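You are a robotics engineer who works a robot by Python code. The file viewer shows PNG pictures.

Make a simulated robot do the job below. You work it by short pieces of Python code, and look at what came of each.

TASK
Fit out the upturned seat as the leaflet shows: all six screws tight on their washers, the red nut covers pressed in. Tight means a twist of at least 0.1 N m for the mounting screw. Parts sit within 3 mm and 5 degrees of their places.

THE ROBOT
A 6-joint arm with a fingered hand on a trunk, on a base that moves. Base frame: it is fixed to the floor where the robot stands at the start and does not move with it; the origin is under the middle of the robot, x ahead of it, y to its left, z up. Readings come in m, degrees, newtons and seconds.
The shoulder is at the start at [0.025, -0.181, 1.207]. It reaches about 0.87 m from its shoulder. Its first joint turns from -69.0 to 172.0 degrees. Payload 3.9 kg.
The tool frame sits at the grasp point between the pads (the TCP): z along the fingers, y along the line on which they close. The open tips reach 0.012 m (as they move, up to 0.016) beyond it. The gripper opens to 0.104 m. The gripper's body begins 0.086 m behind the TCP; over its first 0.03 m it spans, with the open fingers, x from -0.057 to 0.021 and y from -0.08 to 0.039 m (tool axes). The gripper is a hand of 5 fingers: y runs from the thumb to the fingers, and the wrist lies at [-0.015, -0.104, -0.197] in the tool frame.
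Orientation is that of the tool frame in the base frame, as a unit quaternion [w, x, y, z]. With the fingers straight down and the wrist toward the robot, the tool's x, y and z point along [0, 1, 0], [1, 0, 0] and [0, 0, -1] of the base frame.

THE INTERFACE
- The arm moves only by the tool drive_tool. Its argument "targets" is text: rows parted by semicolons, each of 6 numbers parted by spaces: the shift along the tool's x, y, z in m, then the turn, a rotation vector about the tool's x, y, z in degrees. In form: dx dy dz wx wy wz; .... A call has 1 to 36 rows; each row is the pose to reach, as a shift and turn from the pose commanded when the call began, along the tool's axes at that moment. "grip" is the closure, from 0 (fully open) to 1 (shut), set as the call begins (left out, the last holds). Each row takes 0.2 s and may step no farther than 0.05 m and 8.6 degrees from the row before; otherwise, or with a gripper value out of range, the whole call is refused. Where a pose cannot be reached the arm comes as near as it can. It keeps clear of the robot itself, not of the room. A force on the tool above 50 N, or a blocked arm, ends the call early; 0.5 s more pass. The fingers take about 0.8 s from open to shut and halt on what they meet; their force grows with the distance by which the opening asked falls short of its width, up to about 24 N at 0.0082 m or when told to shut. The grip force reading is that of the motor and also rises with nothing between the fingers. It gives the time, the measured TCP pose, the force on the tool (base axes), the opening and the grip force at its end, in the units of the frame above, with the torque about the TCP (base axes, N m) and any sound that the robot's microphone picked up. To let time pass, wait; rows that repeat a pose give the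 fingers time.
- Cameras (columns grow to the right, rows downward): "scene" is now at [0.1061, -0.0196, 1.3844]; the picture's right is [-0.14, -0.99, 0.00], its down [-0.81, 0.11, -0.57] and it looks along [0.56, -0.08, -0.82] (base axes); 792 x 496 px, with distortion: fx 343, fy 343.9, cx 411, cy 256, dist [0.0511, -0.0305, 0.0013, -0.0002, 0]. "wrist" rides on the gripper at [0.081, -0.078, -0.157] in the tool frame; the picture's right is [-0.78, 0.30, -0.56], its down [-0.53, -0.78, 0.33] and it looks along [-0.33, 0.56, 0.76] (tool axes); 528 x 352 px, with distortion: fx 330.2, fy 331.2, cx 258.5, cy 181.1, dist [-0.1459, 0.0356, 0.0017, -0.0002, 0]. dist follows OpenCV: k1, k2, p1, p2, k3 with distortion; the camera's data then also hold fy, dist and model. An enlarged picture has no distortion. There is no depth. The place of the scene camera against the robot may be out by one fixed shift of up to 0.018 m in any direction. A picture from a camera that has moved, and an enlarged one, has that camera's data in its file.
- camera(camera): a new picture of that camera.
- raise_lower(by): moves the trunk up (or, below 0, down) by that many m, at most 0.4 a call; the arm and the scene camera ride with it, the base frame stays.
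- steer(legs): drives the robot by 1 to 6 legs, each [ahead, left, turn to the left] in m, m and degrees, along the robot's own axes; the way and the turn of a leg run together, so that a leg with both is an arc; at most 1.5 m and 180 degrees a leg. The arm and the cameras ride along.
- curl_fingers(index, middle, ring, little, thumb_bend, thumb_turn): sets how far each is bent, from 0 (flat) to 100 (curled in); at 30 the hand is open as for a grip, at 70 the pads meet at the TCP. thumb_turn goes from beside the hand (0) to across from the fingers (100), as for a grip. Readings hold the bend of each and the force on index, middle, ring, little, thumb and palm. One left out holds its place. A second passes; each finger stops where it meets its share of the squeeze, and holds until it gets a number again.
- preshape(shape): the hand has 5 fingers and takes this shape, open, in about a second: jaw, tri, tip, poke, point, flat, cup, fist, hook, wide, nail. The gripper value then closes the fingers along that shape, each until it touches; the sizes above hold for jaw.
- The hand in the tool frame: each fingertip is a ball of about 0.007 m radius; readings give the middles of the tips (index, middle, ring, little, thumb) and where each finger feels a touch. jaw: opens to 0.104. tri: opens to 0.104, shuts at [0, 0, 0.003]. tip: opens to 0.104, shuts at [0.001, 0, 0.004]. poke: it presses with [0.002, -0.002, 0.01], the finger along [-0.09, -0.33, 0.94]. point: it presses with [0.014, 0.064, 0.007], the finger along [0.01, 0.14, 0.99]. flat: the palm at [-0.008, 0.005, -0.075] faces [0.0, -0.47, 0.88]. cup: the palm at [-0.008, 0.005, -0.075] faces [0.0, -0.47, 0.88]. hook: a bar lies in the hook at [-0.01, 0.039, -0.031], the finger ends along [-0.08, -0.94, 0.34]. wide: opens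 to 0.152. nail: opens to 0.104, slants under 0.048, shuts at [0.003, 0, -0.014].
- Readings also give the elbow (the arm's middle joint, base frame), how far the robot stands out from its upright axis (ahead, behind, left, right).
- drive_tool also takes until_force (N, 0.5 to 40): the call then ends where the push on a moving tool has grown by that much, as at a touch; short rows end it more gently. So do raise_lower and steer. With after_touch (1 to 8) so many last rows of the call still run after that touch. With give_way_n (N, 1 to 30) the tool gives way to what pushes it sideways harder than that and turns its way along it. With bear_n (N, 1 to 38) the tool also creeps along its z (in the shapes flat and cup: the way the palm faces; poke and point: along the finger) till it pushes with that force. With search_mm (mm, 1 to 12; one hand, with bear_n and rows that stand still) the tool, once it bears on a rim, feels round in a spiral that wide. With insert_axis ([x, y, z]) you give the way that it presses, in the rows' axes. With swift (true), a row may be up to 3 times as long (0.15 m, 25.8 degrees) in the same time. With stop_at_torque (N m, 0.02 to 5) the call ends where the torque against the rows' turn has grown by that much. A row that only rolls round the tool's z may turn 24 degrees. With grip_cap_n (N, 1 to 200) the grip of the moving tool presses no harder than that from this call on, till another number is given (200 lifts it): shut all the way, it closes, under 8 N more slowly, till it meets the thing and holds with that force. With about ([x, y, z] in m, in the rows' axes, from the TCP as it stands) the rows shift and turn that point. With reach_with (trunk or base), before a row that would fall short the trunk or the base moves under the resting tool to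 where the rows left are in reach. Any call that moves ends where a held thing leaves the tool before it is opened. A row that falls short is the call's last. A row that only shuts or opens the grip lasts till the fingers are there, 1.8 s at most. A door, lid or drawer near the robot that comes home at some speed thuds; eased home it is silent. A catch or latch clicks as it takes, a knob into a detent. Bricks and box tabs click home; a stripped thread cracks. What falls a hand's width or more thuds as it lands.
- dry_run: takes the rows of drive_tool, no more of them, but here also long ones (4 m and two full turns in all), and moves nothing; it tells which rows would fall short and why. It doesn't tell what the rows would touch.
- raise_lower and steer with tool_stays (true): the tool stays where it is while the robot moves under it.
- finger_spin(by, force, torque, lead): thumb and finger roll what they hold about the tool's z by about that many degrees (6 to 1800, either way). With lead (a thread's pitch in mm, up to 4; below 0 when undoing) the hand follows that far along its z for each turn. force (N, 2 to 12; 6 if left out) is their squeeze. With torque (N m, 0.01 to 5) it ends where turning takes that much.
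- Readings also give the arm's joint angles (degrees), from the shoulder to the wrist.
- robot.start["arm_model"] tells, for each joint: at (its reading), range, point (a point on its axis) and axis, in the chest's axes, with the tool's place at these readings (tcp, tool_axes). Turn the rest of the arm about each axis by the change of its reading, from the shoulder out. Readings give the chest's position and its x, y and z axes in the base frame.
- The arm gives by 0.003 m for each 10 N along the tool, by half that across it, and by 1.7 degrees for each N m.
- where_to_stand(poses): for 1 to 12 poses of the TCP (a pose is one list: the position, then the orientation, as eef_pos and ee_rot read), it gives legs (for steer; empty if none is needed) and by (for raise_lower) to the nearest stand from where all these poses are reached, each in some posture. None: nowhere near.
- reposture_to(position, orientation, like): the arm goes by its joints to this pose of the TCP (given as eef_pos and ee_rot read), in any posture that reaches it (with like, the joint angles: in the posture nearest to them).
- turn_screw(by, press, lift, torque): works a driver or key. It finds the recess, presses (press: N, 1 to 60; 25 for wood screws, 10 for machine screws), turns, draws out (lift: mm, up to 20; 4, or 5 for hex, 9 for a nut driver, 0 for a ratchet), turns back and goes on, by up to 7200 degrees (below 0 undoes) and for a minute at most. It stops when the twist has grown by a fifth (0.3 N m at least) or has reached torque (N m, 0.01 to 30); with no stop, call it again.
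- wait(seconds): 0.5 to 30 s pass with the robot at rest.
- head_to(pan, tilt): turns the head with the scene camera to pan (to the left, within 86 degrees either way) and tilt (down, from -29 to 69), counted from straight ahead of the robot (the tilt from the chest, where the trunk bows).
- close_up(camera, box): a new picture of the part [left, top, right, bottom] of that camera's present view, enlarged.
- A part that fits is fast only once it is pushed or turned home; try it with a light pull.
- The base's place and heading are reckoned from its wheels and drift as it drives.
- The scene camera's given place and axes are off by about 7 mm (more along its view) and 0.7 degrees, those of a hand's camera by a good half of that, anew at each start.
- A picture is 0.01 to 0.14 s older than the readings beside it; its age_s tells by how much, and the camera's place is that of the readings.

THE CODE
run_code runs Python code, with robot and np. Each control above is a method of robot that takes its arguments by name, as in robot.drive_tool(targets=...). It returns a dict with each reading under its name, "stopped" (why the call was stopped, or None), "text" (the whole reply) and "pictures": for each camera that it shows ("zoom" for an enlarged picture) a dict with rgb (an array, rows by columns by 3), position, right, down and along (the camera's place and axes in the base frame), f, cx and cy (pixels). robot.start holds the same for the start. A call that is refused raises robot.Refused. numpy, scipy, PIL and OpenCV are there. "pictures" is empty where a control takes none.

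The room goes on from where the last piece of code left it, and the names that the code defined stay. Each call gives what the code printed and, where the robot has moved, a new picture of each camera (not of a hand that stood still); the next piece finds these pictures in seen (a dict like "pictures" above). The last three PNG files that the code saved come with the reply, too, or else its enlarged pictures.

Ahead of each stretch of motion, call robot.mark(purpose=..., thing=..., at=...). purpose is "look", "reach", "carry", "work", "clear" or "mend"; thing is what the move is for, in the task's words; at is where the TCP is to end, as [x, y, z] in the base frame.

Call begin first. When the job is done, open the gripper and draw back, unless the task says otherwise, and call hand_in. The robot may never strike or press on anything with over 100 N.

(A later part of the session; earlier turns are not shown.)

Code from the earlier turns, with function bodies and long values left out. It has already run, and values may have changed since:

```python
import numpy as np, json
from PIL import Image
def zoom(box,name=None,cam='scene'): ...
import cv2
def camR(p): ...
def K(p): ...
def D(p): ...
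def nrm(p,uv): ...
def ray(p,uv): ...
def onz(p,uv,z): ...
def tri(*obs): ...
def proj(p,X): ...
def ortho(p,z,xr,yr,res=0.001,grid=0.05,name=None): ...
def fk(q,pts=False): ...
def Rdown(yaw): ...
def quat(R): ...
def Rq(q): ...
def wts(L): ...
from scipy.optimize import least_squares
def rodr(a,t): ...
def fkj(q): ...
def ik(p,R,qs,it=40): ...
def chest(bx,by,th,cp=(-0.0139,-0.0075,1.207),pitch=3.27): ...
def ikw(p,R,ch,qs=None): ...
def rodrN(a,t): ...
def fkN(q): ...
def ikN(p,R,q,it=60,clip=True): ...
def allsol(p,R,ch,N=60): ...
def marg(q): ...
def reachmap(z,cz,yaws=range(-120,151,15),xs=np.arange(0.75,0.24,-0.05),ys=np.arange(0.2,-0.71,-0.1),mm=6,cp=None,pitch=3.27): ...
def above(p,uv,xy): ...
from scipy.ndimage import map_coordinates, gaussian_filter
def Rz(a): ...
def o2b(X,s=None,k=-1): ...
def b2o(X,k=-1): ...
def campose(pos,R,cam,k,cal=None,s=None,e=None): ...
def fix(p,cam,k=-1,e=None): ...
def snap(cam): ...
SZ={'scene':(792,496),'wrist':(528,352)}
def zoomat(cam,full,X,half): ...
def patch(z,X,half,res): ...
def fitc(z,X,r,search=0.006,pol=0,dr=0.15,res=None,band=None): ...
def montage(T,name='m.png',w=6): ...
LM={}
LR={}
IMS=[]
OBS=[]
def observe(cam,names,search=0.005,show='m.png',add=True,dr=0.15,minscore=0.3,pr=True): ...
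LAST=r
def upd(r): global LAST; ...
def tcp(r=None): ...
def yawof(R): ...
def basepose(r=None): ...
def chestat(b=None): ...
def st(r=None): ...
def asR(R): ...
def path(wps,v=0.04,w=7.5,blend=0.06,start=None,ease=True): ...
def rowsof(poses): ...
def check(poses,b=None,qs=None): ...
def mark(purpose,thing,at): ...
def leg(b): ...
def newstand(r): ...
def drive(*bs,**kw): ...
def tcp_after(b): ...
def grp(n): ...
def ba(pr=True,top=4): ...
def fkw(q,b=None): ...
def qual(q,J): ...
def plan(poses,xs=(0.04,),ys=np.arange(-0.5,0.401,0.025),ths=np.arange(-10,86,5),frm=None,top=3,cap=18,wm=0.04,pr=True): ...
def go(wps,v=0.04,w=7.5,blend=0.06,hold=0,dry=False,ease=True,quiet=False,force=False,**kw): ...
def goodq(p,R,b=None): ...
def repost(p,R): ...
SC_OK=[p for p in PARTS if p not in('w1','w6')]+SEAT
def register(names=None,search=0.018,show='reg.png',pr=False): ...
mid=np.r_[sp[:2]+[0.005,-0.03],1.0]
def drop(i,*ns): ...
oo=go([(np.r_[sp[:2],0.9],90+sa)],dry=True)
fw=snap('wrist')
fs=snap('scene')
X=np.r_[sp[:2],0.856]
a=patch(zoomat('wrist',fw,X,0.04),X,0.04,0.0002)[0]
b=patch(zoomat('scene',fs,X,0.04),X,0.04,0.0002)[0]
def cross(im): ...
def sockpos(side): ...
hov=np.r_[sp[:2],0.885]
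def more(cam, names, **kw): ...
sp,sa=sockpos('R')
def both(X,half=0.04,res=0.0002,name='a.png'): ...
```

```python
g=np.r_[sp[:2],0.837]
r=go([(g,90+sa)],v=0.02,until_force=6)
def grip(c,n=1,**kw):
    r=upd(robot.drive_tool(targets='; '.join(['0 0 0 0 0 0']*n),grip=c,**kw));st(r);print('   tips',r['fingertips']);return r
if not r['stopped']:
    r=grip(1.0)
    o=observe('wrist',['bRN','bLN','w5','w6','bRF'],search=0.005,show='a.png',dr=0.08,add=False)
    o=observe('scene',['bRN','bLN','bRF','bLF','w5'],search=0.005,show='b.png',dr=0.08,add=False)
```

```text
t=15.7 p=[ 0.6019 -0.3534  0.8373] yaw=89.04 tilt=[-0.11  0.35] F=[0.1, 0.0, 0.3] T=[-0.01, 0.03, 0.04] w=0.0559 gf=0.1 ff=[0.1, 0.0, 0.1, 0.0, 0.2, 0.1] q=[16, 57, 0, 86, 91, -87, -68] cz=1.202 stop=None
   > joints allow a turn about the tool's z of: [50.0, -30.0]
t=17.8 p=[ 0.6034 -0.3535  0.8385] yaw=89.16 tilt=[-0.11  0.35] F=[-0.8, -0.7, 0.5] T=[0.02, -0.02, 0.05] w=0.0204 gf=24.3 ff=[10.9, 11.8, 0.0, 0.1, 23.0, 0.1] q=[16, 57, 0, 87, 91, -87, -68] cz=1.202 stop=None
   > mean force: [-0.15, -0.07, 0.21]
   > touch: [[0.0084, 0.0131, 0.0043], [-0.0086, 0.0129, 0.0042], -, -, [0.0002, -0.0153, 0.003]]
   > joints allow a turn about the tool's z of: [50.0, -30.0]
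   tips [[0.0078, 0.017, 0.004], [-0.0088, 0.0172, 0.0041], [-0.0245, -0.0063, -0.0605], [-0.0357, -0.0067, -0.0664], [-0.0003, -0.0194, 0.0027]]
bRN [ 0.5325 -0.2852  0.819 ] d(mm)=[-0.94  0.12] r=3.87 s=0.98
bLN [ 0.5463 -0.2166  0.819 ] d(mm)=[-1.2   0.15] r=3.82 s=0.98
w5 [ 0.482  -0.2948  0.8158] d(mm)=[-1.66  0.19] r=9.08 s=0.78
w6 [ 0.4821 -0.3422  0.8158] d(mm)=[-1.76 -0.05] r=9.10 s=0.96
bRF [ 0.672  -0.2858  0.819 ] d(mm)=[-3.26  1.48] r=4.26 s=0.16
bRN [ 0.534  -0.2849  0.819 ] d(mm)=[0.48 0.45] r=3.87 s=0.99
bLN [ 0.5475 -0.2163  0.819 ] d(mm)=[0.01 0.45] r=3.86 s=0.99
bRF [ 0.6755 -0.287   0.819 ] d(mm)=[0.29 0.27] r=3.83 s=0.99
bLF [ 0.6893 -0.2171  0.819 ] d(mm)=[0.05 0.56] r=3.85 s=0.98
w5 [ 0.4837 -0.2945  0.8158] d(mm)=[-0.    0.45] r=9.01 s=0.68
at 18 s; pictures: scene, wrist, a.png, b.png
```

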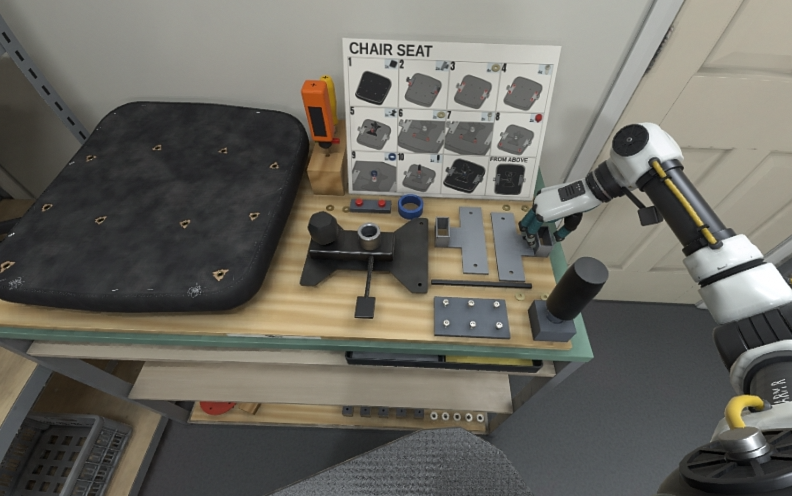

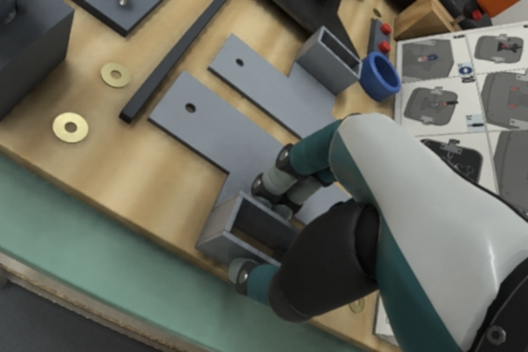

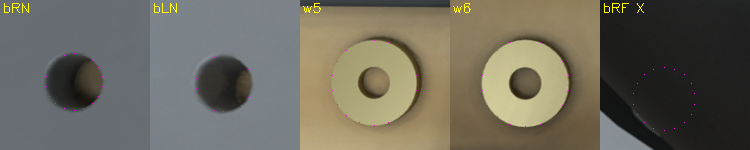

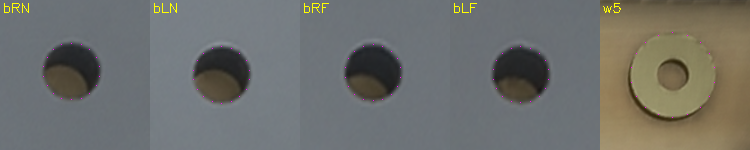

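```python
o=observe('wrist',['bLN','w5','w6'],search=0.005,show=None,dr=0.08,pr=False)
o=observe('scene',[n for n in SC_OK if n not in('w3','w4','bRF','bRN')],search=0.004,dr=0.06,show=None,pr=False,minscore=0.6)
ba()
def corr(cam):
    i=[k for k,im in enumerate(IMS) if im['cam']==cam][-1];return IMS[i]['e']
print('e wrist',corr('wrist')*1000,'e scene',corr('scene')*1000)
fs=snap('scene');xm=(LM['kF'][0]+LM['kN'][0])/2
for uv in [(322,220),(369,231)]:
    o_,d_=ray(fs,uv);print(o_+d_*(xm-o_[0])/d_[0])
print({n:LM[n] for n in ['hRN','hRF','hLN','hLF','bRN','bRF','bLN','bLF','kF','kN','mRN','mLN']})
p,R=tcp();HOLD={n:R.T@(LM[n]+[0.0003,0,0]-p) for n in('bRN','bRF')};print(HOLD)
SC_OK=[n for n in SC_OK if n not in('bRN','bRF')]
mark('carry','right arm bracket',p+[0,0,0.13])
r=go([(p+[0,0,0.03],None),(p+[0.0,0.01,0.135],None)],v=0.03,hold=2)
```

```text
scene [-5.4  7.7  3.8  0.2 -0.1  1.5  3.4 -1.8 -3.3] +- [0.8 2.9 3.9 5.4 5.4 5.4 5.7 5.6 5.9]
wrist [ 1.8 -3.3 -3.4  0.3  1.3 -0.6] +- [3.1 2.3 3.7 1.8 1.3 2.3]
z {'brk': (np.float64(0.8197), np.float64(3.0)), 'mech': (np.float64(0.8321), np.float64(3.0)), 'scr': (np.float64(0.8349), np.float64(2.9)), 'seat': (np.float64(0.8946), np.float64(3.0)), 'wash': (np.float64(0.8165), np.float64(3.0))}
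stand [ 0.5  3.4 -8.8] +- [0.8 1.2 0.8]
median res 0.43 worst [(5, 'w3', np.float64(3.0)), (3, 'w3', np.float64(2.3)), (5, 'bRF', np.float64(1.7)), (1, 's2', np.float64(1.2))] e/sig rms 0.62
e wrist [ 0.1533 -2.3968  0.9847  0.4779  0.2344 -0.2637] e scene [-0.1496 -0.0032 -0.26   -0.0382 -0.1262  0.0865]
[0.5652 0.0702 0.9163]
[ 0.5652 -0.0113  0.8908]
{'hRN': array([0.5892, 0.2039, 0.8946]), 'hRF': array([0.7305, 0.203 , 0.8946]), 'hLN': array([0.5919, 0.5847, 0.8946]), 'hLF': array([0.7334, 0.5838, 0.8946]), 'bRN': array([ 0.5326, -0.2872,  0.8197]), 'bRF': array([ 0.674 , -0.2894,  0.8197]), 'bLN': array([ 0.5467, -0.2188,  0.8197]), 'bLF': array([ 0.6882, -0.2199,  0.8197]), 'kF': array([ 0.6404, -0.1099,  0.8321]), 'kN': array([ 0.4899, -0.1089,  0.8321]), 'mRN': array([0.564 , 0.3193, 0.8946]), 'mLN': array([0.565 , 0.4696, 0.8946])}
{'bRN': array([0.0705, 0.0656, 0.0193]), 'bRF': array([-0.0709,  0.0655,  0.019 ])}
t=19.8 p=[ 0.6041 -0.3442  0.9713] yaw=88.92 tilt=[-0.11  0.12] F=[0.3, -0.2, -1.9] T=[-0.12, 0.03, -0.02] w=0.0195 gf=23.9 ff=[11.8, 11.6, 0.0, 0.0, 23.3, 0.0] q=[26, 66, 0, 95, 100, -94, -54] cz=1.202 stop=None
   > mean force: [0.16, -0.13, -1.98]
   > touch: [[0.0092, 0.0138, 0.0049], [-0.0092, 0.0132, 0.0042], -, -, [-0.0002, -0.0154, 0.0027]]
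   > joints allow a turn about the tool's z of: [20.0, -20.0]
at 20 s; pictures: scene, wrist, 314_zoom.png, 315_zoom.png, 316_zoom.png
```

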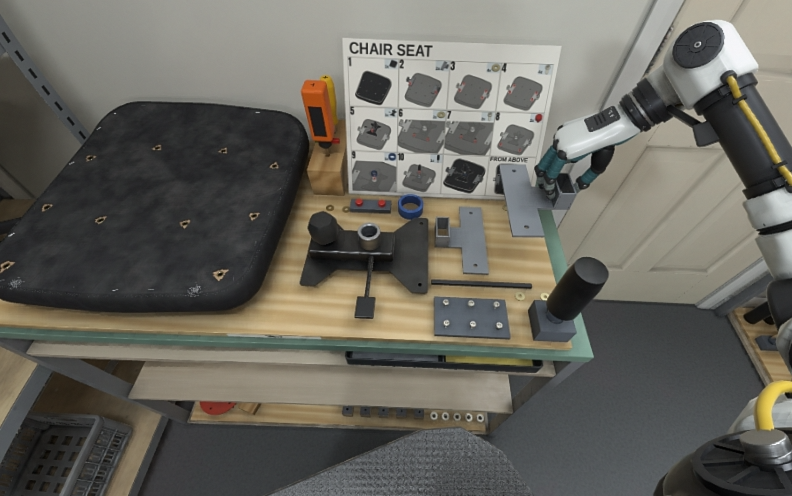

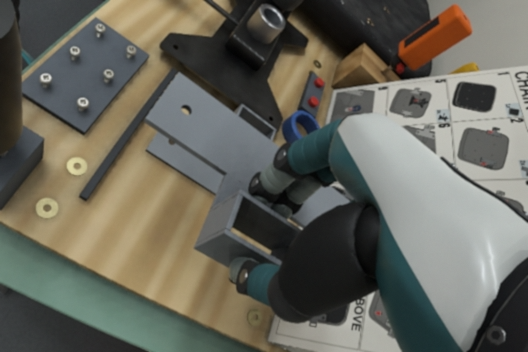

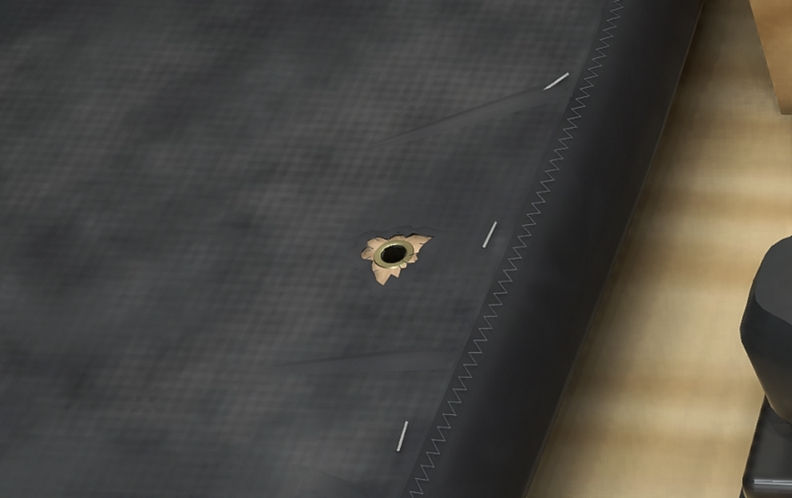

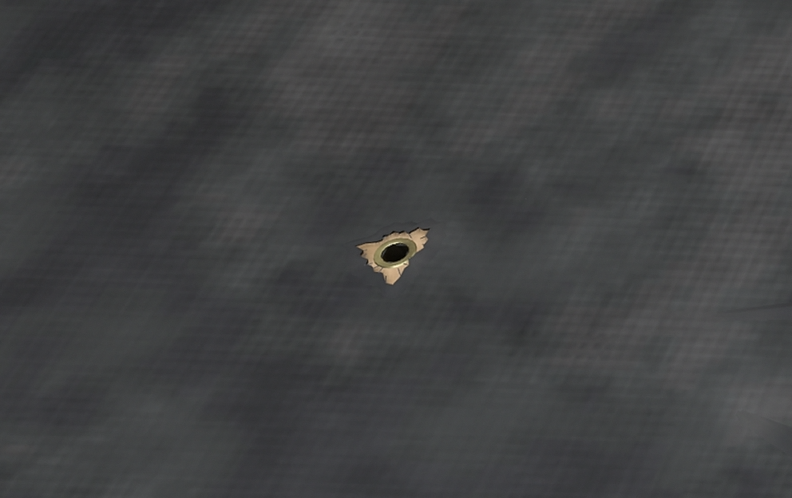

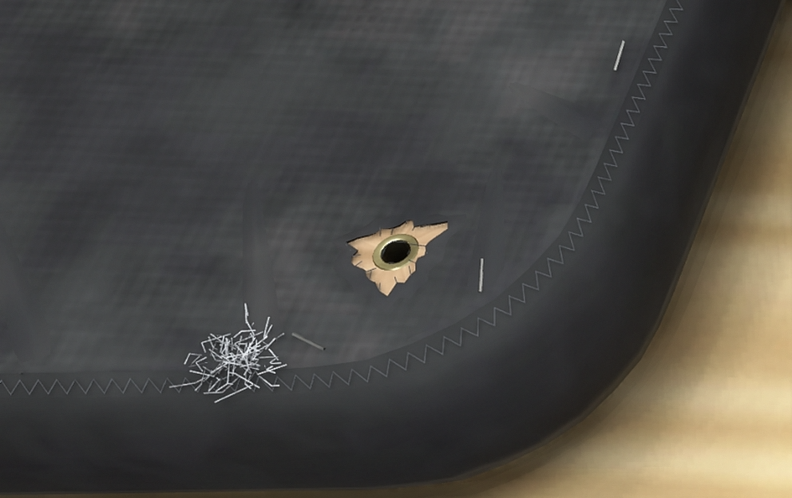

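```python
def tiny(): Image.fromarray(np.zeros((8,8,3),np.uint8)).save('m.png')
def placepose(hold,tgt):
    # tool pose (z down) that puts the two held points on the two targets
    (a,b),(A,Bt)=hold,tgt
    R0=Rdown(0);d=R0@(b-a);e=Bt-A;yaw=np.degrees(np.arctan2(e[1],e[0])-np.arctan2(d[1],d[0]));yaw=(yaw+180)%360-180
    R=Rdown(yaw);return (A+Bt)/2-R@(a+b)/2,yaw
pp,py=placepose((HOLD['bRN'],HOLD['bRF']),(LM['hRN']+[0,0,.004],LM['hRF']+[0,0,.004]));print(pp,py)
B=plan([(pp,py),(pp+[0,0,0.055],py)],top=4,cap=20)
B=(0.04,-0.1,45);print(tcp_after(B)[0],yawof(tcp_after(B)[1]))
mark('carry','right arm bracket',pp)
r=drive(B)
o=register(show=None);ba()
pp,py=placepose((HOLD['bRN'],HOLD['bRF']),(LM['hRN']+[0,0,.004],LM['hRF']+[0,0,.004]));print(pp,py)
oo=go([(pp+[-0.01,-0.03,0.055],py),(pp+[0,0,0.025],py)],dry=True);tiny()
```

```text
[0.6593 0.1379 0.9177] 89.6451035923119
[ 0.04  -0.225 50.   ] margin 21 [[59, 9, 0, 59, 31, -87, -40], [63, 9, 0, 62, 31, -93, -37]]
[ 0.04  -0.075 55.   ] margin 20 [[31, 41, 0, 96, 61, -89, -26], [36, 43, 0, 98, 63, -95, -22]]
[ 0.04  -0.025 50.   ] margin 19 [[30, 40, 0, 97, 63, -90, -28], [36, 42, 0, 99, 66, -96, -24]]
[ 0.04  -0.175 45.   ] margin 18 [[56, 7, 0, 66, 32, -91, -41], [60, 7, 0, 68, 32, -97, -38]]
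[ 0.6596 -0.1098  0.9713] 111.62693239648313
leg [ 0.001 -0.005 22.705] asked (0.04, -0.1, 45) base [ 0.0417 -0.1    44.7951] out [0.498, 0.314, 0.284, 0.596]
t=21.5 p=[ 0.6604 -0.1083  0.972 ] yaw=111.98 tilt=[-0.13  0.09] F=[-0.6, 0.9, -2.8] T=[-0.1, 0.0, 0.01] w=0.0194 gf=24.2 ff=[12.1, 11.3, 0.0, 0.0, 23.2, 0.0] q=[26, 66, 0, 95, 100, -94, -54] cz=1.201 stop=None
   > touch: [[0.0085, 0.013, 0.0042], [-0.0094, 0.0131, 0.0032], -, -, [0.0003, -0.0152, 0.0031]]
registered on 24/24: shift at base [1.  2.8] mm, turn -0.33 deg, rms 0.32 mm; out: []
scene [-5.5  7.7  3.9  0.2 -0.2  1.5  3.3 -1.8 -3.2] +- [0.7 2.9 3.9 5.4 5.4 5.4 5.7 5.6 5.9]
wrist [ 1.8 -3.3 -3.4  0.3  1.3 -0.6] +- [3.1 2.3 3.7 1.8 1.3 2.3]
z {'brk': (np.float64(0.8197), np.float64(3.0)), 'mech': (np.float64(0.8321), np.float64(2.9)), 'scr': (np.float64(0.8349), np.float64(2.9)), 'seat': (np.float64(0.8946), np.float64(3.0)), 'wash': (np.float64(0.8165), np.float64(3.0))}
stand [  1.4   6.5 -15. ] +- [1.7 1.8 1. ]
median res 0.44 worst [(5, 'w3', np.float64(2.9)), (3, 'w3', np.float64(2.5)), (5, 'bRF', np.float64(1.7)), (10, 'kF', np.float64(1.3))] e/sig rms 0.59
[0.6593 0.138  0.9178] 89.64574354941954
model: rows 8 worst err 0.0001 min margin 10 end q [  48.   17.    0.   83.   42. -100.  -36.]
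every row is in reach
fingertips at the last pose, as now bent (base frame): [[0.645, 0.158, 0.938], [0.664, 0.159, 0.938], [0.679, 0.138, 1.008], [0.691, 0.136, 1.013], [0.654, 0.122, 0.939]]
at 22 s; pictures: scene, wrist, m.png
```

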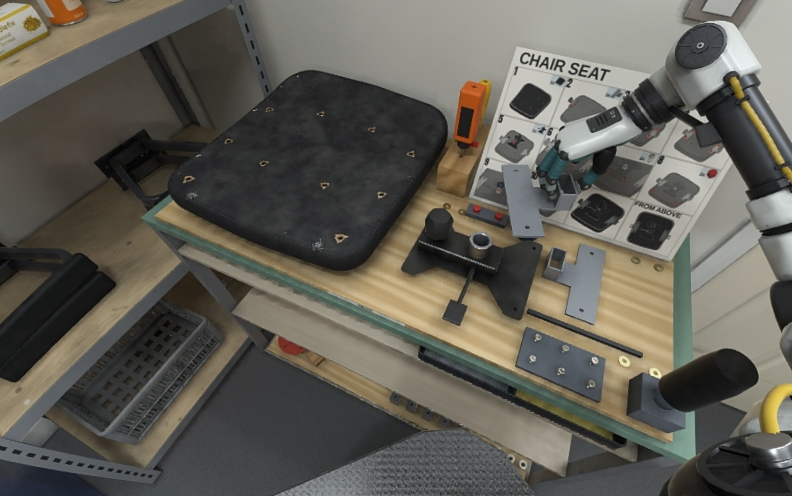

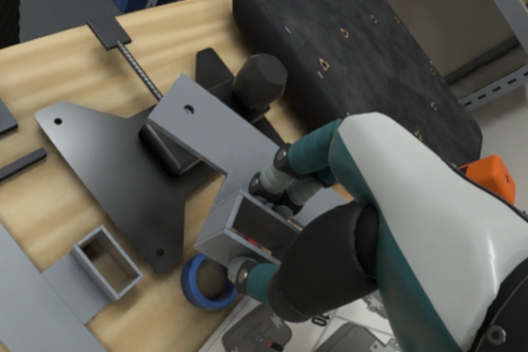

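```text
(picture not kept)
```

```python
o=observe('wrist',['kF','kN','cR','cL','mLN','hLN','mRN'],search=0.006,show='a.png',dr=0.08,minscore=0.6)
r=go([(pp+[-0.01,-0.03,0.055],py),(pp+[0,0,0.022],py)])
def held(names,cams=('wrist','scene'),rad=0.00385,pol=0,search=0.007,show='b.png'):
    p,R=tcp();out={};T=[]
    for cam in cams:
        full=snap(cam)
        for n in names:
            X=p+R@HOLD[n];z=zoomat(cam,full,X,0.012)
            if z is None: continue
            f=fitc(z,X,rad,search,pol,0.08);cv2.putText(f['tile'],cam[0]+' '+n,(2,12),0,0.45,(255,255,0),1);T.append(f['tile'])
            print(cam,n,f['C'],((f['C']-X)*1000).round(2),'r %.2f s %.2f'%(f['r']*1000,f['score']));out[cam,n]=f
    if show: montage(T,show)
    return out
def tri_f(*fs):
    A=np.zeros((3,3));b=np.zeros(3);rs=[]
    for f in fs:
        o_=f['z']['position'];d=f['C']-o_;d/=np.linalg.norm(d);M=np.eye(3)-np.outer(d,d);A+=M;b+=M@o_;rs.append((o_,d))
    X=np.linalg.solve(A,b);return X,[round(1000*float(np.linalg.norm(np.cross(X-o_,d))),2) for o_,d in rs]
o=observe('wrist',['cR','mRN','mLN','hLN','cL','mRF'],search=0.006,show='c.png',dr=0.08,minscore=0.6)
o=observe('scene',[n for n in SC_OK if n not in('w2','w3','w4','hRN','hRF')],search=0.004,dr=0.06,show=None,pr=False,minscore=0.6)
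h=held(['bRN','bRF'])
```

```text
kF [ 0.6415 -0.1072  0.8321] d(mm)=[1.06 2.76] r=3.66 s=0.92
kN [ 0.4912 -0.1062  0.8321] d(mm)=[1.19 2.71] r=3.60 s=1.00
mLN [0.5667 0.4732 0.8946] d(mm)=[1.48 3.48] r=3.37 s=0.51
hLN [0.5938 0.5892 0.8946] d(mm)=[1.72 4.34] r=3.23 s=0.49
mRN [0.5655 0.3226 0.8946] d(mm)=[1.37 3.2 ] r=3.44 s=0.53
t=23.4 p=[ 0.6622 -0.0679  0.9854] yaw=107.09 tilt=[-0.31 -0.28] F=[-0.6, -0.2, -2.3] T=[-0.11, -0.03, 0.01] w=0.0192 gf=23.5 ff=[12.7, 11.3, 0.2, 0.0, 23.7, 0.0] q=[33, 58, 0, 96, 91, -99, -45] cz=1.200 stop=stopped in row 4: the arm was blocked (forearm on something outside); the commanded pose is now the measured one
   > touch: [[0.0093, 0.0132, 0.0039], [-0.0098, 0.0128, 0.0043], -, -, [0.0014, -0.0142, 0.0027]]
   > joints allow a turn about the tool's z of: [40.0, -10.0]
   > the forearm leant on something, up to 26 N
   > stops so far: 1
   > stopped in row 4: the arm was blocked (forearm on something outside); the commanded pose is now the measured one
mRN [0.5641 0.3205 0.8946] d(mm)=[-0.03  1.07] r=3.45 s=0.53
mLN [0.5652 0.4698 0.8946] d(mm)=[0.01 0.01] r=3.38 s=0.49
hLN [0.592  0.5838 0.8946] d(mm)=[-0.14 -1.12] r=3.27 s=0.47
mRF [0.77   0.3274 0.8946] d(mm)=[-2.69  4.29] r=3.75 s=0.20
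wrist bRN [ 0.5745 -0.0266  0.9664] [-0.87 -0.56  0.  ] r 3.74 s 0.98
wrist bRF [0.7048 0.0128 0.9657] [-5.69 -2.7   0.  ] r 3.62 s 0.18
scene bRN [ 0.5755 -0.0291  0.9664] [ 0.14 -3.09  0.  ] r 3.80 s 0.98
scene bRF [0.7084 0.0109 0.9657] [-2.18 -4.52  0.  ] r 3.67 s 0.91
at 23 s; pictures: scene, wrist, a.png, c.png, b.png
```

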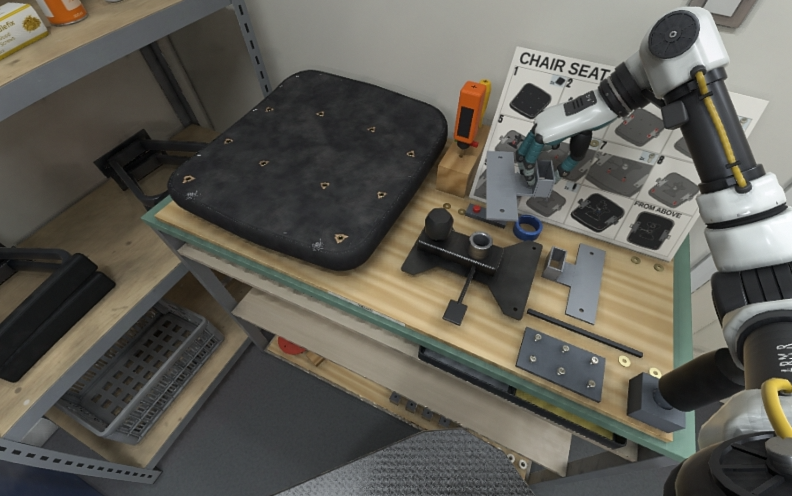

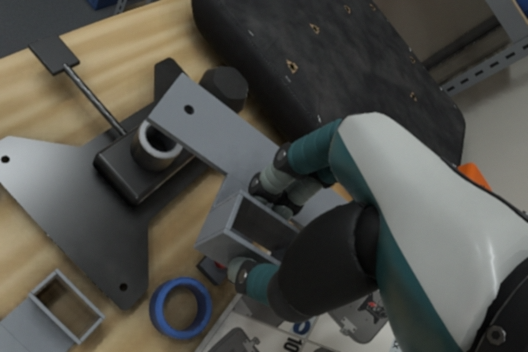

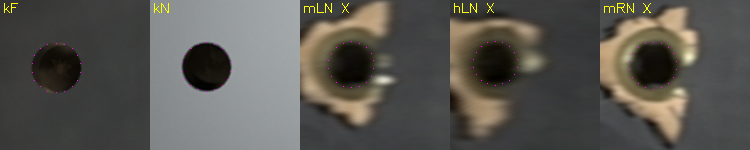

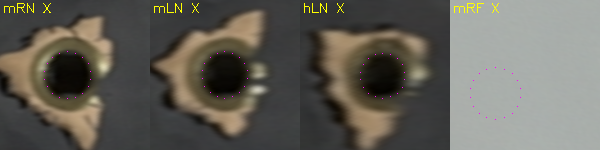

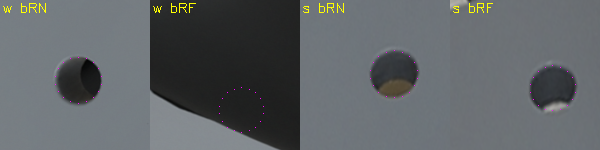

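```python
print('elbow',o2b(LAST['elbow']),LAST['joint angles'])
p,R,d,P=fkw(LAST['joint angles']);print(P)
fs=snap('scene');old=fix(IMS[-4]['full'],'scene') if IMS[-4]['cam']=='scene' else None
print([(i,im['cam'],im['k']) for i,im in enumerate(IMS)])
z=zoom([600,310,792,440],'a.png')
i=[k for k,im in enumerate(IMS) if im['cam']=='scene'][-2]
a=IMS[i]['full']['rgb'][310:440,600:792];b=fs['rgb'][310:440,600:792]
Image.fromarray(cv2.resize(np.hstack([a,b]),None,fx=3,fy=3,interpolation=cv2.INTER_CUBIC)).save('b.png')
# column top from two earlier scene views
def imfix(i): im=IMS[i];return fix(im['full'],im['cam'],im['k'],im['e'])
print(tri((imfix(0),(507,204)),(imfix(1),(692,302)),(imfix(4),(589,273)),(imfix(i),(738,368))))
for q,n,P in oo: print(q.round(),P[2],P[3],P[4])
```

```text
elbow [ 0.461  -0.3274  1.0575] [33.1, 57.8, 0.0, 96.3, 91.4, -99.1, -44.9]
[[ 0.1395 -0.1563  1.1992]
 [ 0.1883 -0.206   1.1992]
 [ 0.4652 -0.3267  1.0606]
 [ 0.5418 -0.2738  1.101 ]
 [ 0.7033 -0.16    1.1861]
 [ 0.6934 -0.1287  1.1421]]
[(0, 'scene', 0), (1, 'scene', 1), (2, 'wrist', 1), (3, 'wrist', 1), (4, 'scene', 2), (5, 'wrist', 2), (6, 'wrist', 2), (7, 'scene', 2), (8, 'wrist', 2), (9, 'scene', 2), (10, 'scene', 3), (11, 'wrist', 3), (12, 'scene', 3)]
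(array([ 0.4218, -0.3326,  0.9927]), [0.00344642191252068, 0.003235421646190232, 0.002142949734148899, 0.002699802813755459])
[ 28.  62.   0.  94.  96. -96. -52.] [ 0.4591 -0.3517  1.0731] [ 0.5401 -0.2997  1.1053] [ 0.7101 -0.1844  1.1691]
[ 32.  55.   0.  96.  88. -98. -45.] [ 0.462  -0.3184  1.048 ] [ 0.5392 -0.2646  1.0862] [ 0.7019 -0.1511  1.1692]
[  36.   47.    0.   97.   79. -100.  -39.] [ 0.4623 -0.2755  1.0247] [ 0.536  -0.2211  1.0683] [ 0.6928 -0.114   1.1694]
[  40.   38.    0.   97.   69. -103.  -35.] [ 0.4586 -0.2285  1.0075] [ 0.53   -0.1741  1.0549] [ 0.6835 -0.0764  1.1696]
[  43.   30.    0.   95.   59. -105.  -32.] [ 0.4507 -0.1802  0.9975] [ 0.521  -0.1259  1.0466] [ 0.6742 -0.0382  1.1694]
[  46.   22.    0.   91.   49. -104.  -32.] [ 0.4394 -0.1348  0.9942] [ 0.5103 -0.0797  1.0414] [0.6678 0.0002 1.1643]
[  48.   18.    0.   86.   44. -102.  -34.] [ 0.432  -0.1114  0.9948] [ 0.5053 -0.0549  1.0364] [0.6704 0.0236 1.1498]
[  48.   17.    0.   83.   42. -100.  -36.] [ 0.4293 -0.1027  0.9959] [ 0.5042 -0.0455  1.0337] [0.6737 0.0334 1.14  ]
at 23 s; pictures: a.png, b.png
```

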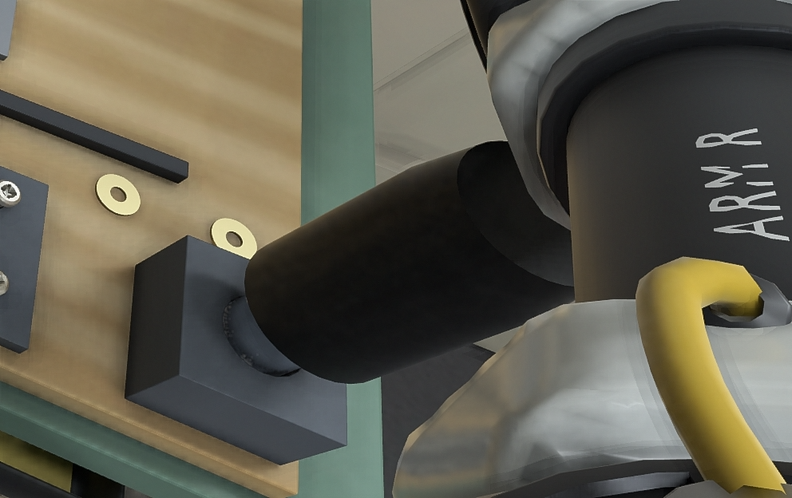

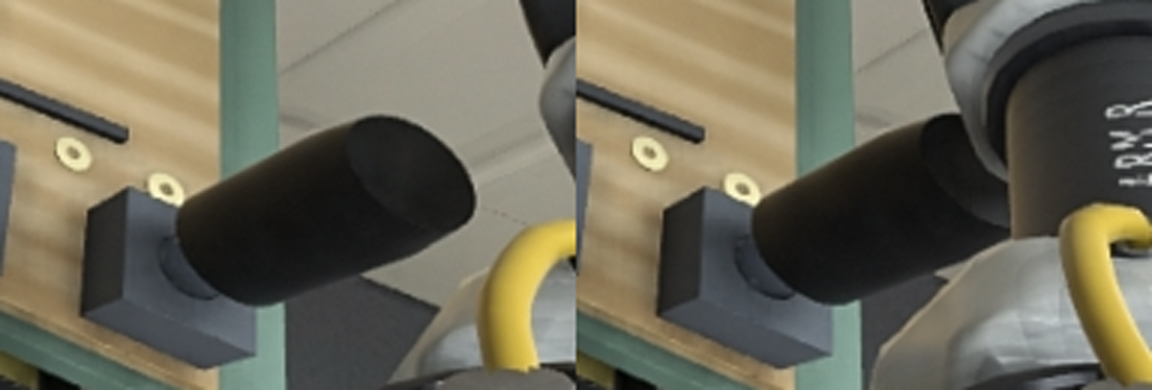

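```python
OB={'column':((0.397,-0.362,0.8),(0.451,-0.308,0.995)),'board':((0.375,-0.41,0.7),(0.98,0.70,0.816)),'seat':((0.40,0.155,0.8),(0.90,0.635,0.897)),
    'mech':((0.53,-0.06,0.8),(0.60,0.11,0.92)),'drivers':((0.76,0.07,0.8),(0.87,0.14,1.05)),
    'leaf1':((0.735,-0.37,0.8),(0.95,0.06,0.86)),'leaf2':((0.765,-0.37,0.8),(0.95,0.06,0.92)),'leaf3':((0.80,-0.37,0.8),(0.95,0.06,0.99)),'leaf4':((0.84,-0.37,0.8),(0.95,0.06,1.09)),
    'shelf':((-0.12,0.715,1.05),(0.92,1.1,1.4)),'wall':((0.96,-2,0),(1.5,2,3))}
def bodypts(q):
    p,R,J,P=fkN(np.atleast_2d(q));S=[];rad=[];nm=[]
    def seg(a,b,r0,r1,n,name):
        for t in np.linspace(0,1,n): S.append(a+(b-a)*t);rad.append(r0+(r1-r0)*t);nm.append(name)
    a5=J[:,3:,3]/0.2;wc=P[:,3]+a5*0.205
    seg(P[:,1],P[:,2],0.06,0.066,6,'upper');seg(P[:,2],P[:,3],0.068,0.06,3,'elbow');seg(P[:,3],wc,0.055,0.045,5,'fore');seg(wc,P[:,4],0.052,0.05,2,'wrist')
    seg(P[:,5],p+R@np.array([-0.015,-0.01,-0.10]),0.04,0.04,4,'hand');c=p+R@np.array([0.085,-0.083,-0.165]);seg(c,c,0.03,0.03,1,'cam')
    return np.stack(S,1),np.array(rad),nm
def clearN(q,C,Rc):
    S,rad,nm=bodypts(q);W=np.einsum('nij,nkj->nki',Rc,S)+C[:,None];out=[]
    for k,(lo,hi) in OB.items():
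        d=np.maximum(np.array(lo)-W,W-np.array(hi));out.append(np.linalg.norm(np.maximum(d,0),axis=2)+np.minimum(d.max(2),0)-rad)
    return np.stack(out,1),nm
def clear(qs,bs=None):
    qs=np.atleast_2d(np.array(qs,float));Cs=[chestat(b) for b in (bs if bs is not None else [None]*len(qs))]
    d,nm=clearN(qs,np.array([c[0] for c in Cs]),np.array([c[1] for c in Cs]));i,j,k=np.unravel_index(d.argmin(),d.shape)
    return d.min(),'%s-%s at step %d'%(nm[k],list(OB)[j],i)
print(clear(LAST['joint angles']))
mark('mend','lift the elbow clear of the gas column',tcp()[0]+[0,0,0.07])
r=upd(robot.raise_lower(by=0.07));st(r);print(r['chest position'],r['chest axes'],r['trunk travel left (down, up)'],r['robot x, y, heading'])
print(clear(LAST['joint angles']))
tiny()
```

```text
(np.float64(-0.0008508933414112518), 'elbow-column at step 0')
t=24.9 p=[ 0.6617 -0.068   1.0556] yaw=107.09 tilt=[-0.42 -0.29] F=[-0.2, 0.0, -1.8] T=[-0.09, -0.04, 0.03] w=0.0192 gf=23.5 ff=[12.6, 11.3, 0.1, 0.0, 23.8, 0.0] q=[34, 54, 0, 94, 88, -102, -46] cz=1.272 stop=None
   > touch: [[0.009, 0.0134, 0.0038], [-0.0102, 0.0131, 0.0046], -, -, [-0.0001, -0.0151, 0.0032]]
   > stops so far: 1
[0.0276, -0.1223, 1.2716] [[0.7027, 0.7113, -0.0199], [-0.7113, 0.7028, 0.0041], [0.017, 0.0113, 0.9998]] [-0.376, 0.081] [0.0411, -0.1033, 45.2]
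(np.float64(0.06177675114638165), 'elbow-column at step 0')
at 25 s; pictures: scene, wrist, m.png
```

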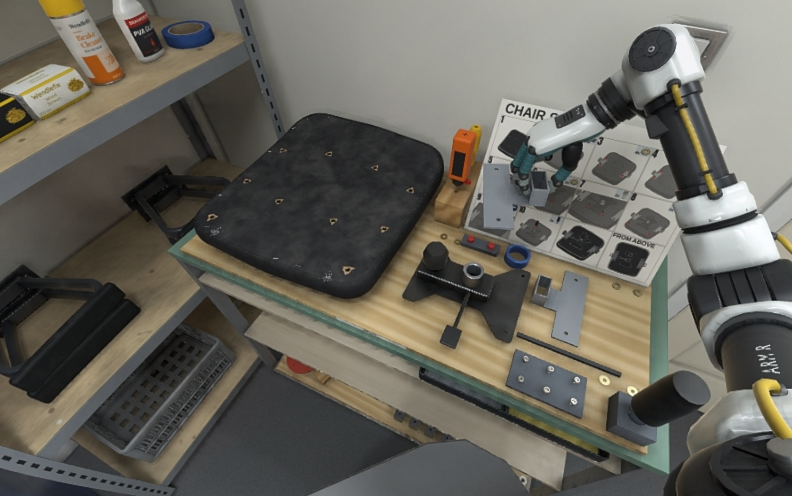

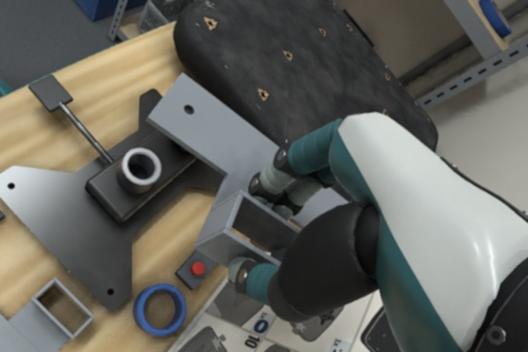

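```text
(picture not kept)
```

```python
MINCL=0.015
def go(wps,v=0.04,w=7.5,blend=0.06,hold=0,dry=False,ease=True,quiet=False,force=False,mincl=None,**kw):
    poses=path(wps,v,w,blend,ease=ease);poses+=[poses[-1]]*hold;rows=rowsof(poses)
    t=robot.dry_run(targets=rows)['text']
    c,Rc=chestat();q=np.array(LAST['joint angles'],float);Q=[];E=[]
    for p,R in poses:
        q,n,P=ik(Rc.T@(p-c),Rc.T@R,q);Q.append(q.copy());E.append(n)
    Q=np.array(Q);cl,who=clear(Q);ql=qual(Q,fkN(Q)[2])
    msg='rows %d, model err %.4f, quality %.0f (end %.0f), clearance %.3f %s, end q %s'%(len(Q),max(E),ql.min(),ql[-1],cl,who,Q[-1].round().astype(int).tolist())
    if dry: print(msg);print(t.split('\n')[0]);return Q
    if not force and('would fall short' in t or cl<(MINCL if mincl is None else mincl)): raise Exception('not run: '+msg+' | '+t.split('\n')[0])
    r=upd(robot.drive_tool(targets=rows,**kw))
    if not quiet or r['stopped']: st(r)
    return r
def arc(b,n=12):
    c=basepose();L=leg(b);out=[]
    for t in np.linspace(0,1,n):
        ph=np.radians(L[2])*t;v=np.array(L[:2])*t
        d=v if abs(ph)<1e-5 else np.array([[np.sin(ph),-(1-np.cos(ph))],[1-np.cos(ph),np.sin(ph)]])/ph@v
        out.append(np.r_[c[:2]+(Rz(np.radians(c[2]))@np.r_[d,0])[:2],c[2]+L[2]*t])
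    return np.array(out)
def drive(b,dry=False,mincl=0.03,**kw):
    A=arc(b);cl,who=clear(np.tile(LAST['joint angles'],(len(A),1)),A);T=np.array([tcp_after(a)[0] for a in A])
    msg='sweep clearance %.3f %s, base max x %.3f, tcp x max %.3f end %s yaw %.0f'%(cl,who,A[:,0].max(),T[:,0].max(),T[-1].round(3),yawof(tcp_after(b)[1]))
    if dry: print(msg);return T
    if cl<mincl or A[:,0].max()>0.07 or A[:,1].max()>0.40: raise Exception('not run: '+msg)
    r=robot.steer(legs=[leg(b)],**kw);newstand(r);upd(r);print(msg,'| base',basepose());st(r);return r
def plan(poses,xs=(0.04,),ys=np.arange(-0.5,0.376,0.025),ths=np.arange(-10,86,5),frm=None,top=3,cap=18,wm=0.04,pr=True):
    frm=basepose() if frm is None else np.array(frm,float)
    G=np.array([(x,y,t) for x in xs for y in ys for t in ths]);C=[chestat(g) for g in G];M=np.full(len(G),99.);CLR=np.full(len(G),9.);Q=[]
    Cc=np.array([c[0] for c in C]);CR=np.array([c[1] for c in C])
    for p,R in poses:
        R=asR(R);pp=np.array([Rc.T@(np.array(p)-c) for c,Rc in C]);RR=np.array([Rc.T@R for c,Rc in C]);best=np.full(len(G),-99.);qb=np.zeros((len(G),7))
        for seed in ([50,30,0,60,20,-70,0],[30,55,0,70,70,-80,-30],[40,20,0,90,10,-90,60]):
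            q,n,P=ikN(pp,RR,np.tile(np.array(seed,float),(len(G),1)),it=45)
            m=qual(q,fkN(q)[2]);m[n>5e-4]=-99
            k=m>best;best[k]=m[k];qb[k]=q[k]
        d,nm=clearN(qb,Cc,CR);arm=np.array([n not in('hand','cam') for n in nm]);cl=d[:,:,arm].min((1,2));CLR=np.minimum(CLR,cl)
        M=np.minimum(M,np.minimum(best,cl*500));Q.append(qb)
    cost=np.hypot(np.linalg.norm(G[:,:2]-frm[:2],axis=1),np.radians(G[:,2]-frm[2])*0.45)-wm*np.minimum(M,cap)
    I=np.argsort(cost)[:top]
    if pr:
        for i in I: print(G[i],'margin %.0f clr %.3f'%(M[i],CLR[i]),[q[i].round().astype(int).tolist() for q in Q][:3])
    return G[I[0]]
fs=snap('scene')
for z in (0.25,0.35,0.5): print('base rim',[ (onz(fs,uv,z)[:2]-basepose()[:2]).round(3).tolist() for uv in[(455,443),(500,452),(520,490),(330,485)]])
o=observe('wrist',['kF','kN','cR','mRN','hRN'],search=0.006,show=None,dr=0.08,minscore=0.45,pr=False)
o=register(search=0.008,show=None);ba()
pp,py=placepose((HOLD['bRN'],HOLD['bRF']),(LM['hRN']+[0,0,.004],LM['hRF']+[0,0,.004]));print(pp,py)
Q=go([(pp+[-0.01,-0.04,0.085],py),(pp+[0,0,0.022],py)],dry=True)
Q=go([(pp+[-0.01,-0.04,0.085],py),(pp+[0,0,0.0],py)],dry=True)
tiny()
```

```text
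base rim [[0.353, -0.005], [0.387, -0.138], [0.318, -0.215], [0.105, 0.289]]
base rim [[0.331, -0.002], [0.363, -0.124], [0.299, -0.194], [0.104, 0.268]]
base rim [[0.299, 0.003], [0.326, -0.102], [0.272, -0.162], [0.103, 0.237]]
registered on 24/24: shift at base [0.7 0.2] mm, turn -0.02 deg, rms 0.94 mm; out: []
scene [-5.7  9.2  5.8 -1.7 -7.8  5.  -3.2  0.1 -4.8] +- [0.6 2.6 3.4 5.3 4.7 4.8 5.  5.5 5.3]
wrist [ 0.7 -3.5 -1.   0.1  0.8 -0.5] +- [2.6 1.8 3.3 1.7 1.2 2.2]
z {'brk': (np.float64(0.8201), np.float64(2.9)), 'mech': (np.float64(0.8325), np.float64(2.9)), 'scr': (np.float64(0.8353), np.float64(2.9)), 'seat': (np.float64(0.8948), np.float64(2.9)), 'wash': (np.float64(0.8169), np.float64(2.9))}
stand [  1.9   5.1 -15.5] +- [1.4 1.6 0.8]
median res 0.47 worst [(14, 's4', np.float64(7.0)), (14, 'w3', np.float64(4.3)), (5, 'w3', np.float64(3.1)), (3, 'w3', np.float64(2.2))] e/sig rms 0.75
[0.6611 0.1373 0.918 ] 89.49192832925183
rows 8, model err 0.0000, quality 13 (end 25), clearance 0.040 elbow-column at step 1, end q [43, 15, 0, 74, 40, -90, -43]
every row is in reach
rows 9, model err 0.0000, quality 13 (end 27), clearance 0.040 elbow-column at step 1, end q [42, 15, 0, 72, 39, -88, -45]
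every row is in reach
at 25 s; pictures: scene, wrist, m.png
```

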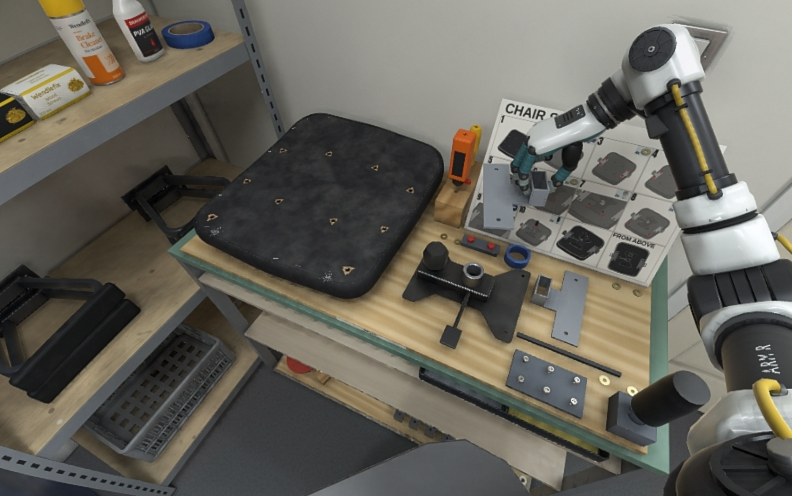

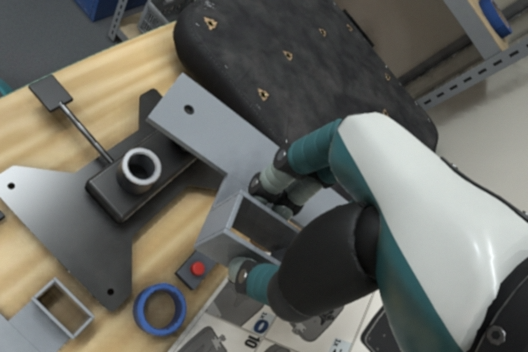

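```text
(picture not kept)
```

```python
drop(14,'s4','w3')
mark('carry','right arm bracket',pp)
r=go([(pp+[-0.01,-0.04,0.085],py),(pp+[0,0,0.02],py)])
o=observe('wrist',['cR','mRN','mLN','hLN','cL','kN'],search=0.006,show='c.png',dr=0.08,minscore=0.45)
o=observe('scene',[n for n in SC_OK if n not in('w2','w3','w4','hRN','hRF')],search=0.004,dr=0.06,show=None,pr=False,minscore=0.6)
ba()
h=held(['bRN','bRF'])
```

```text
t=26.9 p=[0.6605 0.1376 0.9386] yaw=89.57 tilt=[ 0.11 -0.12] F=[0.2, 0.0, -1.8] T=[-0.12, -0.01, -0.01] w=0.0202 gf=24.4 ff=[12.0, 11.9, 0.1, 0.0, 23.7, 0.0] q=[42, 14, 0, 76, 39, -91, -42] cz=1.273 stop=None
   > touch: [[0.006, 0.0128, 0.0044], [-0.01, 0.0121, 0.0041], -, -, [-0.0007, -0.0149, 0.0032]]
   > joints allow a turn about the tool's z of: [160.0, -40.0]
   > stops so far: 1
cR [0.4586 0.2205 0.8948] d(mm)=[-2.57  0.83] r=3.58 s=0.76
mRN [0.5643 0.3201 0.8948] d(mm)=[-2.    1.28] r=3.58 s=0.65
scene [-5.5  5.8  1.8 -1.4 -6.7  5.8 -5.2 -0.6 -3.5] +- [0.6 1.4 1.6 5.3 4.4 4.7 4.6 5.4 5.2]
wrist [ 3.8 -5.  -5.  -0.1  0.5 -0.3] +- [1.6 1.3 1.8 1.7 1.2 2.2]
z {'brk': (np.float64(0.8201), np.float64(2.9)), 'mech': (np.float64(0.8325), np.float64(2.9)), 'scr': (np.float64(0.8353), np.float64(2.9)), 'seat': (np.float64(0.895), np.float64(2.9)), 'wash': (np.float64(0.8169), np.float64(2.9))}
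stand [  0.8   6.7 -15.5] +- [1.  1.  0.8]
median res 0.46 worst [(5, 'w3', np.float64(2.9)), (3, 'w3', np.float64(2.5)), (5, 'bRF', np.float64(1.6)), (13, 'hRN', np.float64(1.2))] e/sig rms 0.73
wrist bRN [0.5904 0.2072 0.919 ] [1.07 1.94 0.  ] r 3.71 s 0.98
wrist bRF [0.7241 0.2036 0.9196] [-6.66 -0.56  0.  ] r 4.03 s 0.18
scene bRN [0.5906 0.206  0.919 ] [1.23 0.7  0.  ] r 3.69 s 0.99
scene bRF [0.7308 0.1979 0.9196] [ 0.08 -6.3   0.  ] r 3.45 s 0.33
at 27 s; pictures: scene, wrist, c.png, b.png
```

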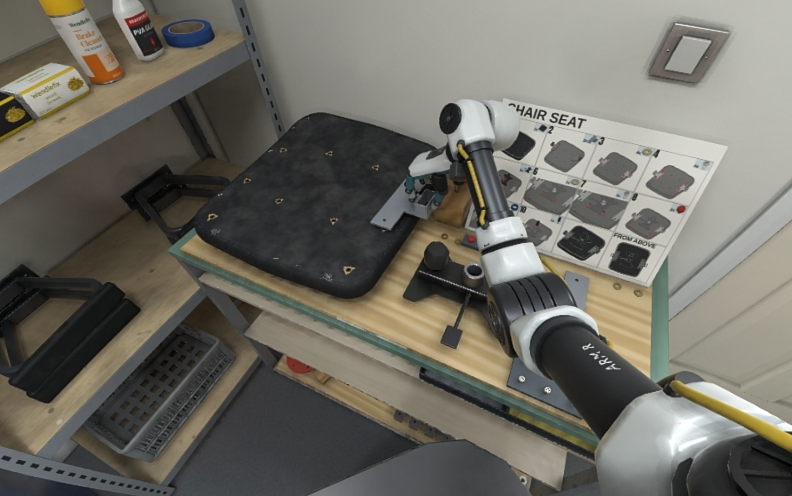

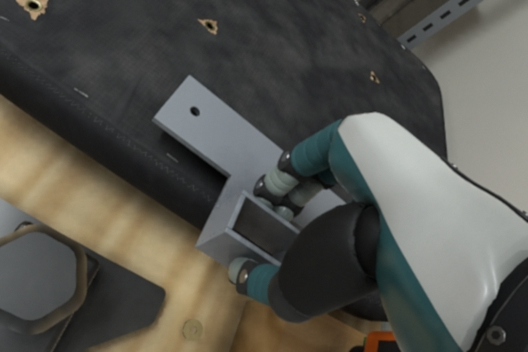

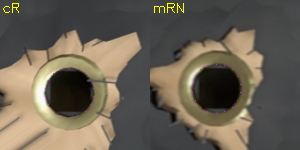

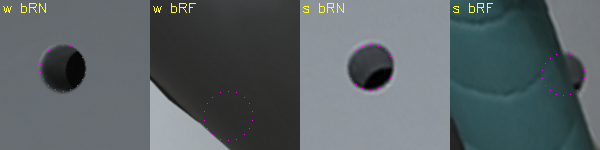

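```python
print(tri_f(h['wrist','bRN'],h['scene','bRN']),LM['hRN'],LM['hRF'])
def zoompts(cam,full,Xs,pad=6):
    W,H=SZ[cam];uv=proj(full,Xs);lo=np.clip(uv.min(0)-pad,0,[W,H]);hi=np.clip(uv.max(0)+pad,0,[W,H]);c=(lo+hi)/2
    w=min(W,max(hi[0]-lo[0],(hi[1]-lo[1])*W/H,W/6.5));hh=w*H/W;l=np.clip(c[0]-w/2,0,W-w);t=np.clip(c[1]-hh/2,0,H-hh)
    return fix(zoom([l,t,l+w,t+hh],cam=cam),cam)
def edgepts(z,A,B,search=0.003,n=30):
    # edge points (normalised rays) near the 3D segment A-B
    A,B=np.array(A),np.array(B);X=A+(B-A)*np.linspace(0.03,0.97,n)[:,None];uv=proj(z,X);d=uv[-1]-uv[0];d/=np.linalg.norm(d);nv=np.array([-d[1],d[0]])
    s=search*z['f']/np.linalg.norm(X.mean(0)-z['position']);t=np.arange(-s,s,0.25);f=gaussian_filter(z['rgb'].astype(float),(1.2,1.2,0))
    Pp=uv[:,None]+t[None,:,None]*nv;V=np.stack([map_coordinates(f[...,c],[Pp[...,1],Pp[...,0]],order=1,mode='nearest') for c in range(3)],-1)
    G=np.linalg.norm(np.gradient(V,axis=1),axis=2);k=G.argmax(1);ok=(k>1)&(k<len(t)-2)&(uv[:,0]>2)&(uv[:,1]>2)&(uv[:,0]<f.shape[1]-3)&(uv[:,1]<f.shape[0]-3)
    i=np.arange(n)[ok];o_=t[k[ok]];c=least_squares(lambda c:c[0]+c[1]*(i-n/2)-o_,[np.median(o_),0],loss='cauchy',f_scale=0.5).x;g=np.abs(c[0]+c[1]*(i-n/2)-o_)<1.0
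    return Pp[i[g],k[ok][g]]
def lineon(z,uv,zz):
    X=np.array([onz(z,u,zz) for u in uv]);c=X.mean(0);d=np.linalg.svd(X-c)[2][0];d=d*np.sign(d[np.abs(d).argmax()]);return c,d
# bracket dimensions from the first close view (at rest on the board)
im5=imfix(6);zt=LM['bLN'][2]
a=ortho(imfix(5),zt,(0.5,0.72),(-0.39,-0.12),0.0004,0.02,'a.png');print(LM['bRN'],LM['bRF'],LM['bLN'],LM['bLF'])
fw=snap('wrist');fs=snap('scene');X=np.array([0.64,0.18,0.917])
A=patch(zoompts('wrist',fw,X+np.array([[-.08,.06,0],[-.08,-.06,0],[.1,.06,0],[.1,-.06,0]])),X,0.11,0.0005)[0];Bq=patch(zoomat('scene',fs,X,0.1),X,0.11,0.0005)[0]
Image.fromarray(np.hstack([cross(A),cross(Bq)])).save('b.png')
```

```text
(array([0.5902, 0.206 , 0.9199]), [0.42, 0.42]) [0.5875 0.2053 0.895 ] [0.7286 0.2047 0.895 ]
[ 0.5323 -0.2856  0.8201] [ 0.6735 -0.2874  0.8201] [ 0.5462 -0.2172  0.8201] [ 0.6874 -0.2179  0.8201]
at 27 s; pictures: a.png, b.png
```

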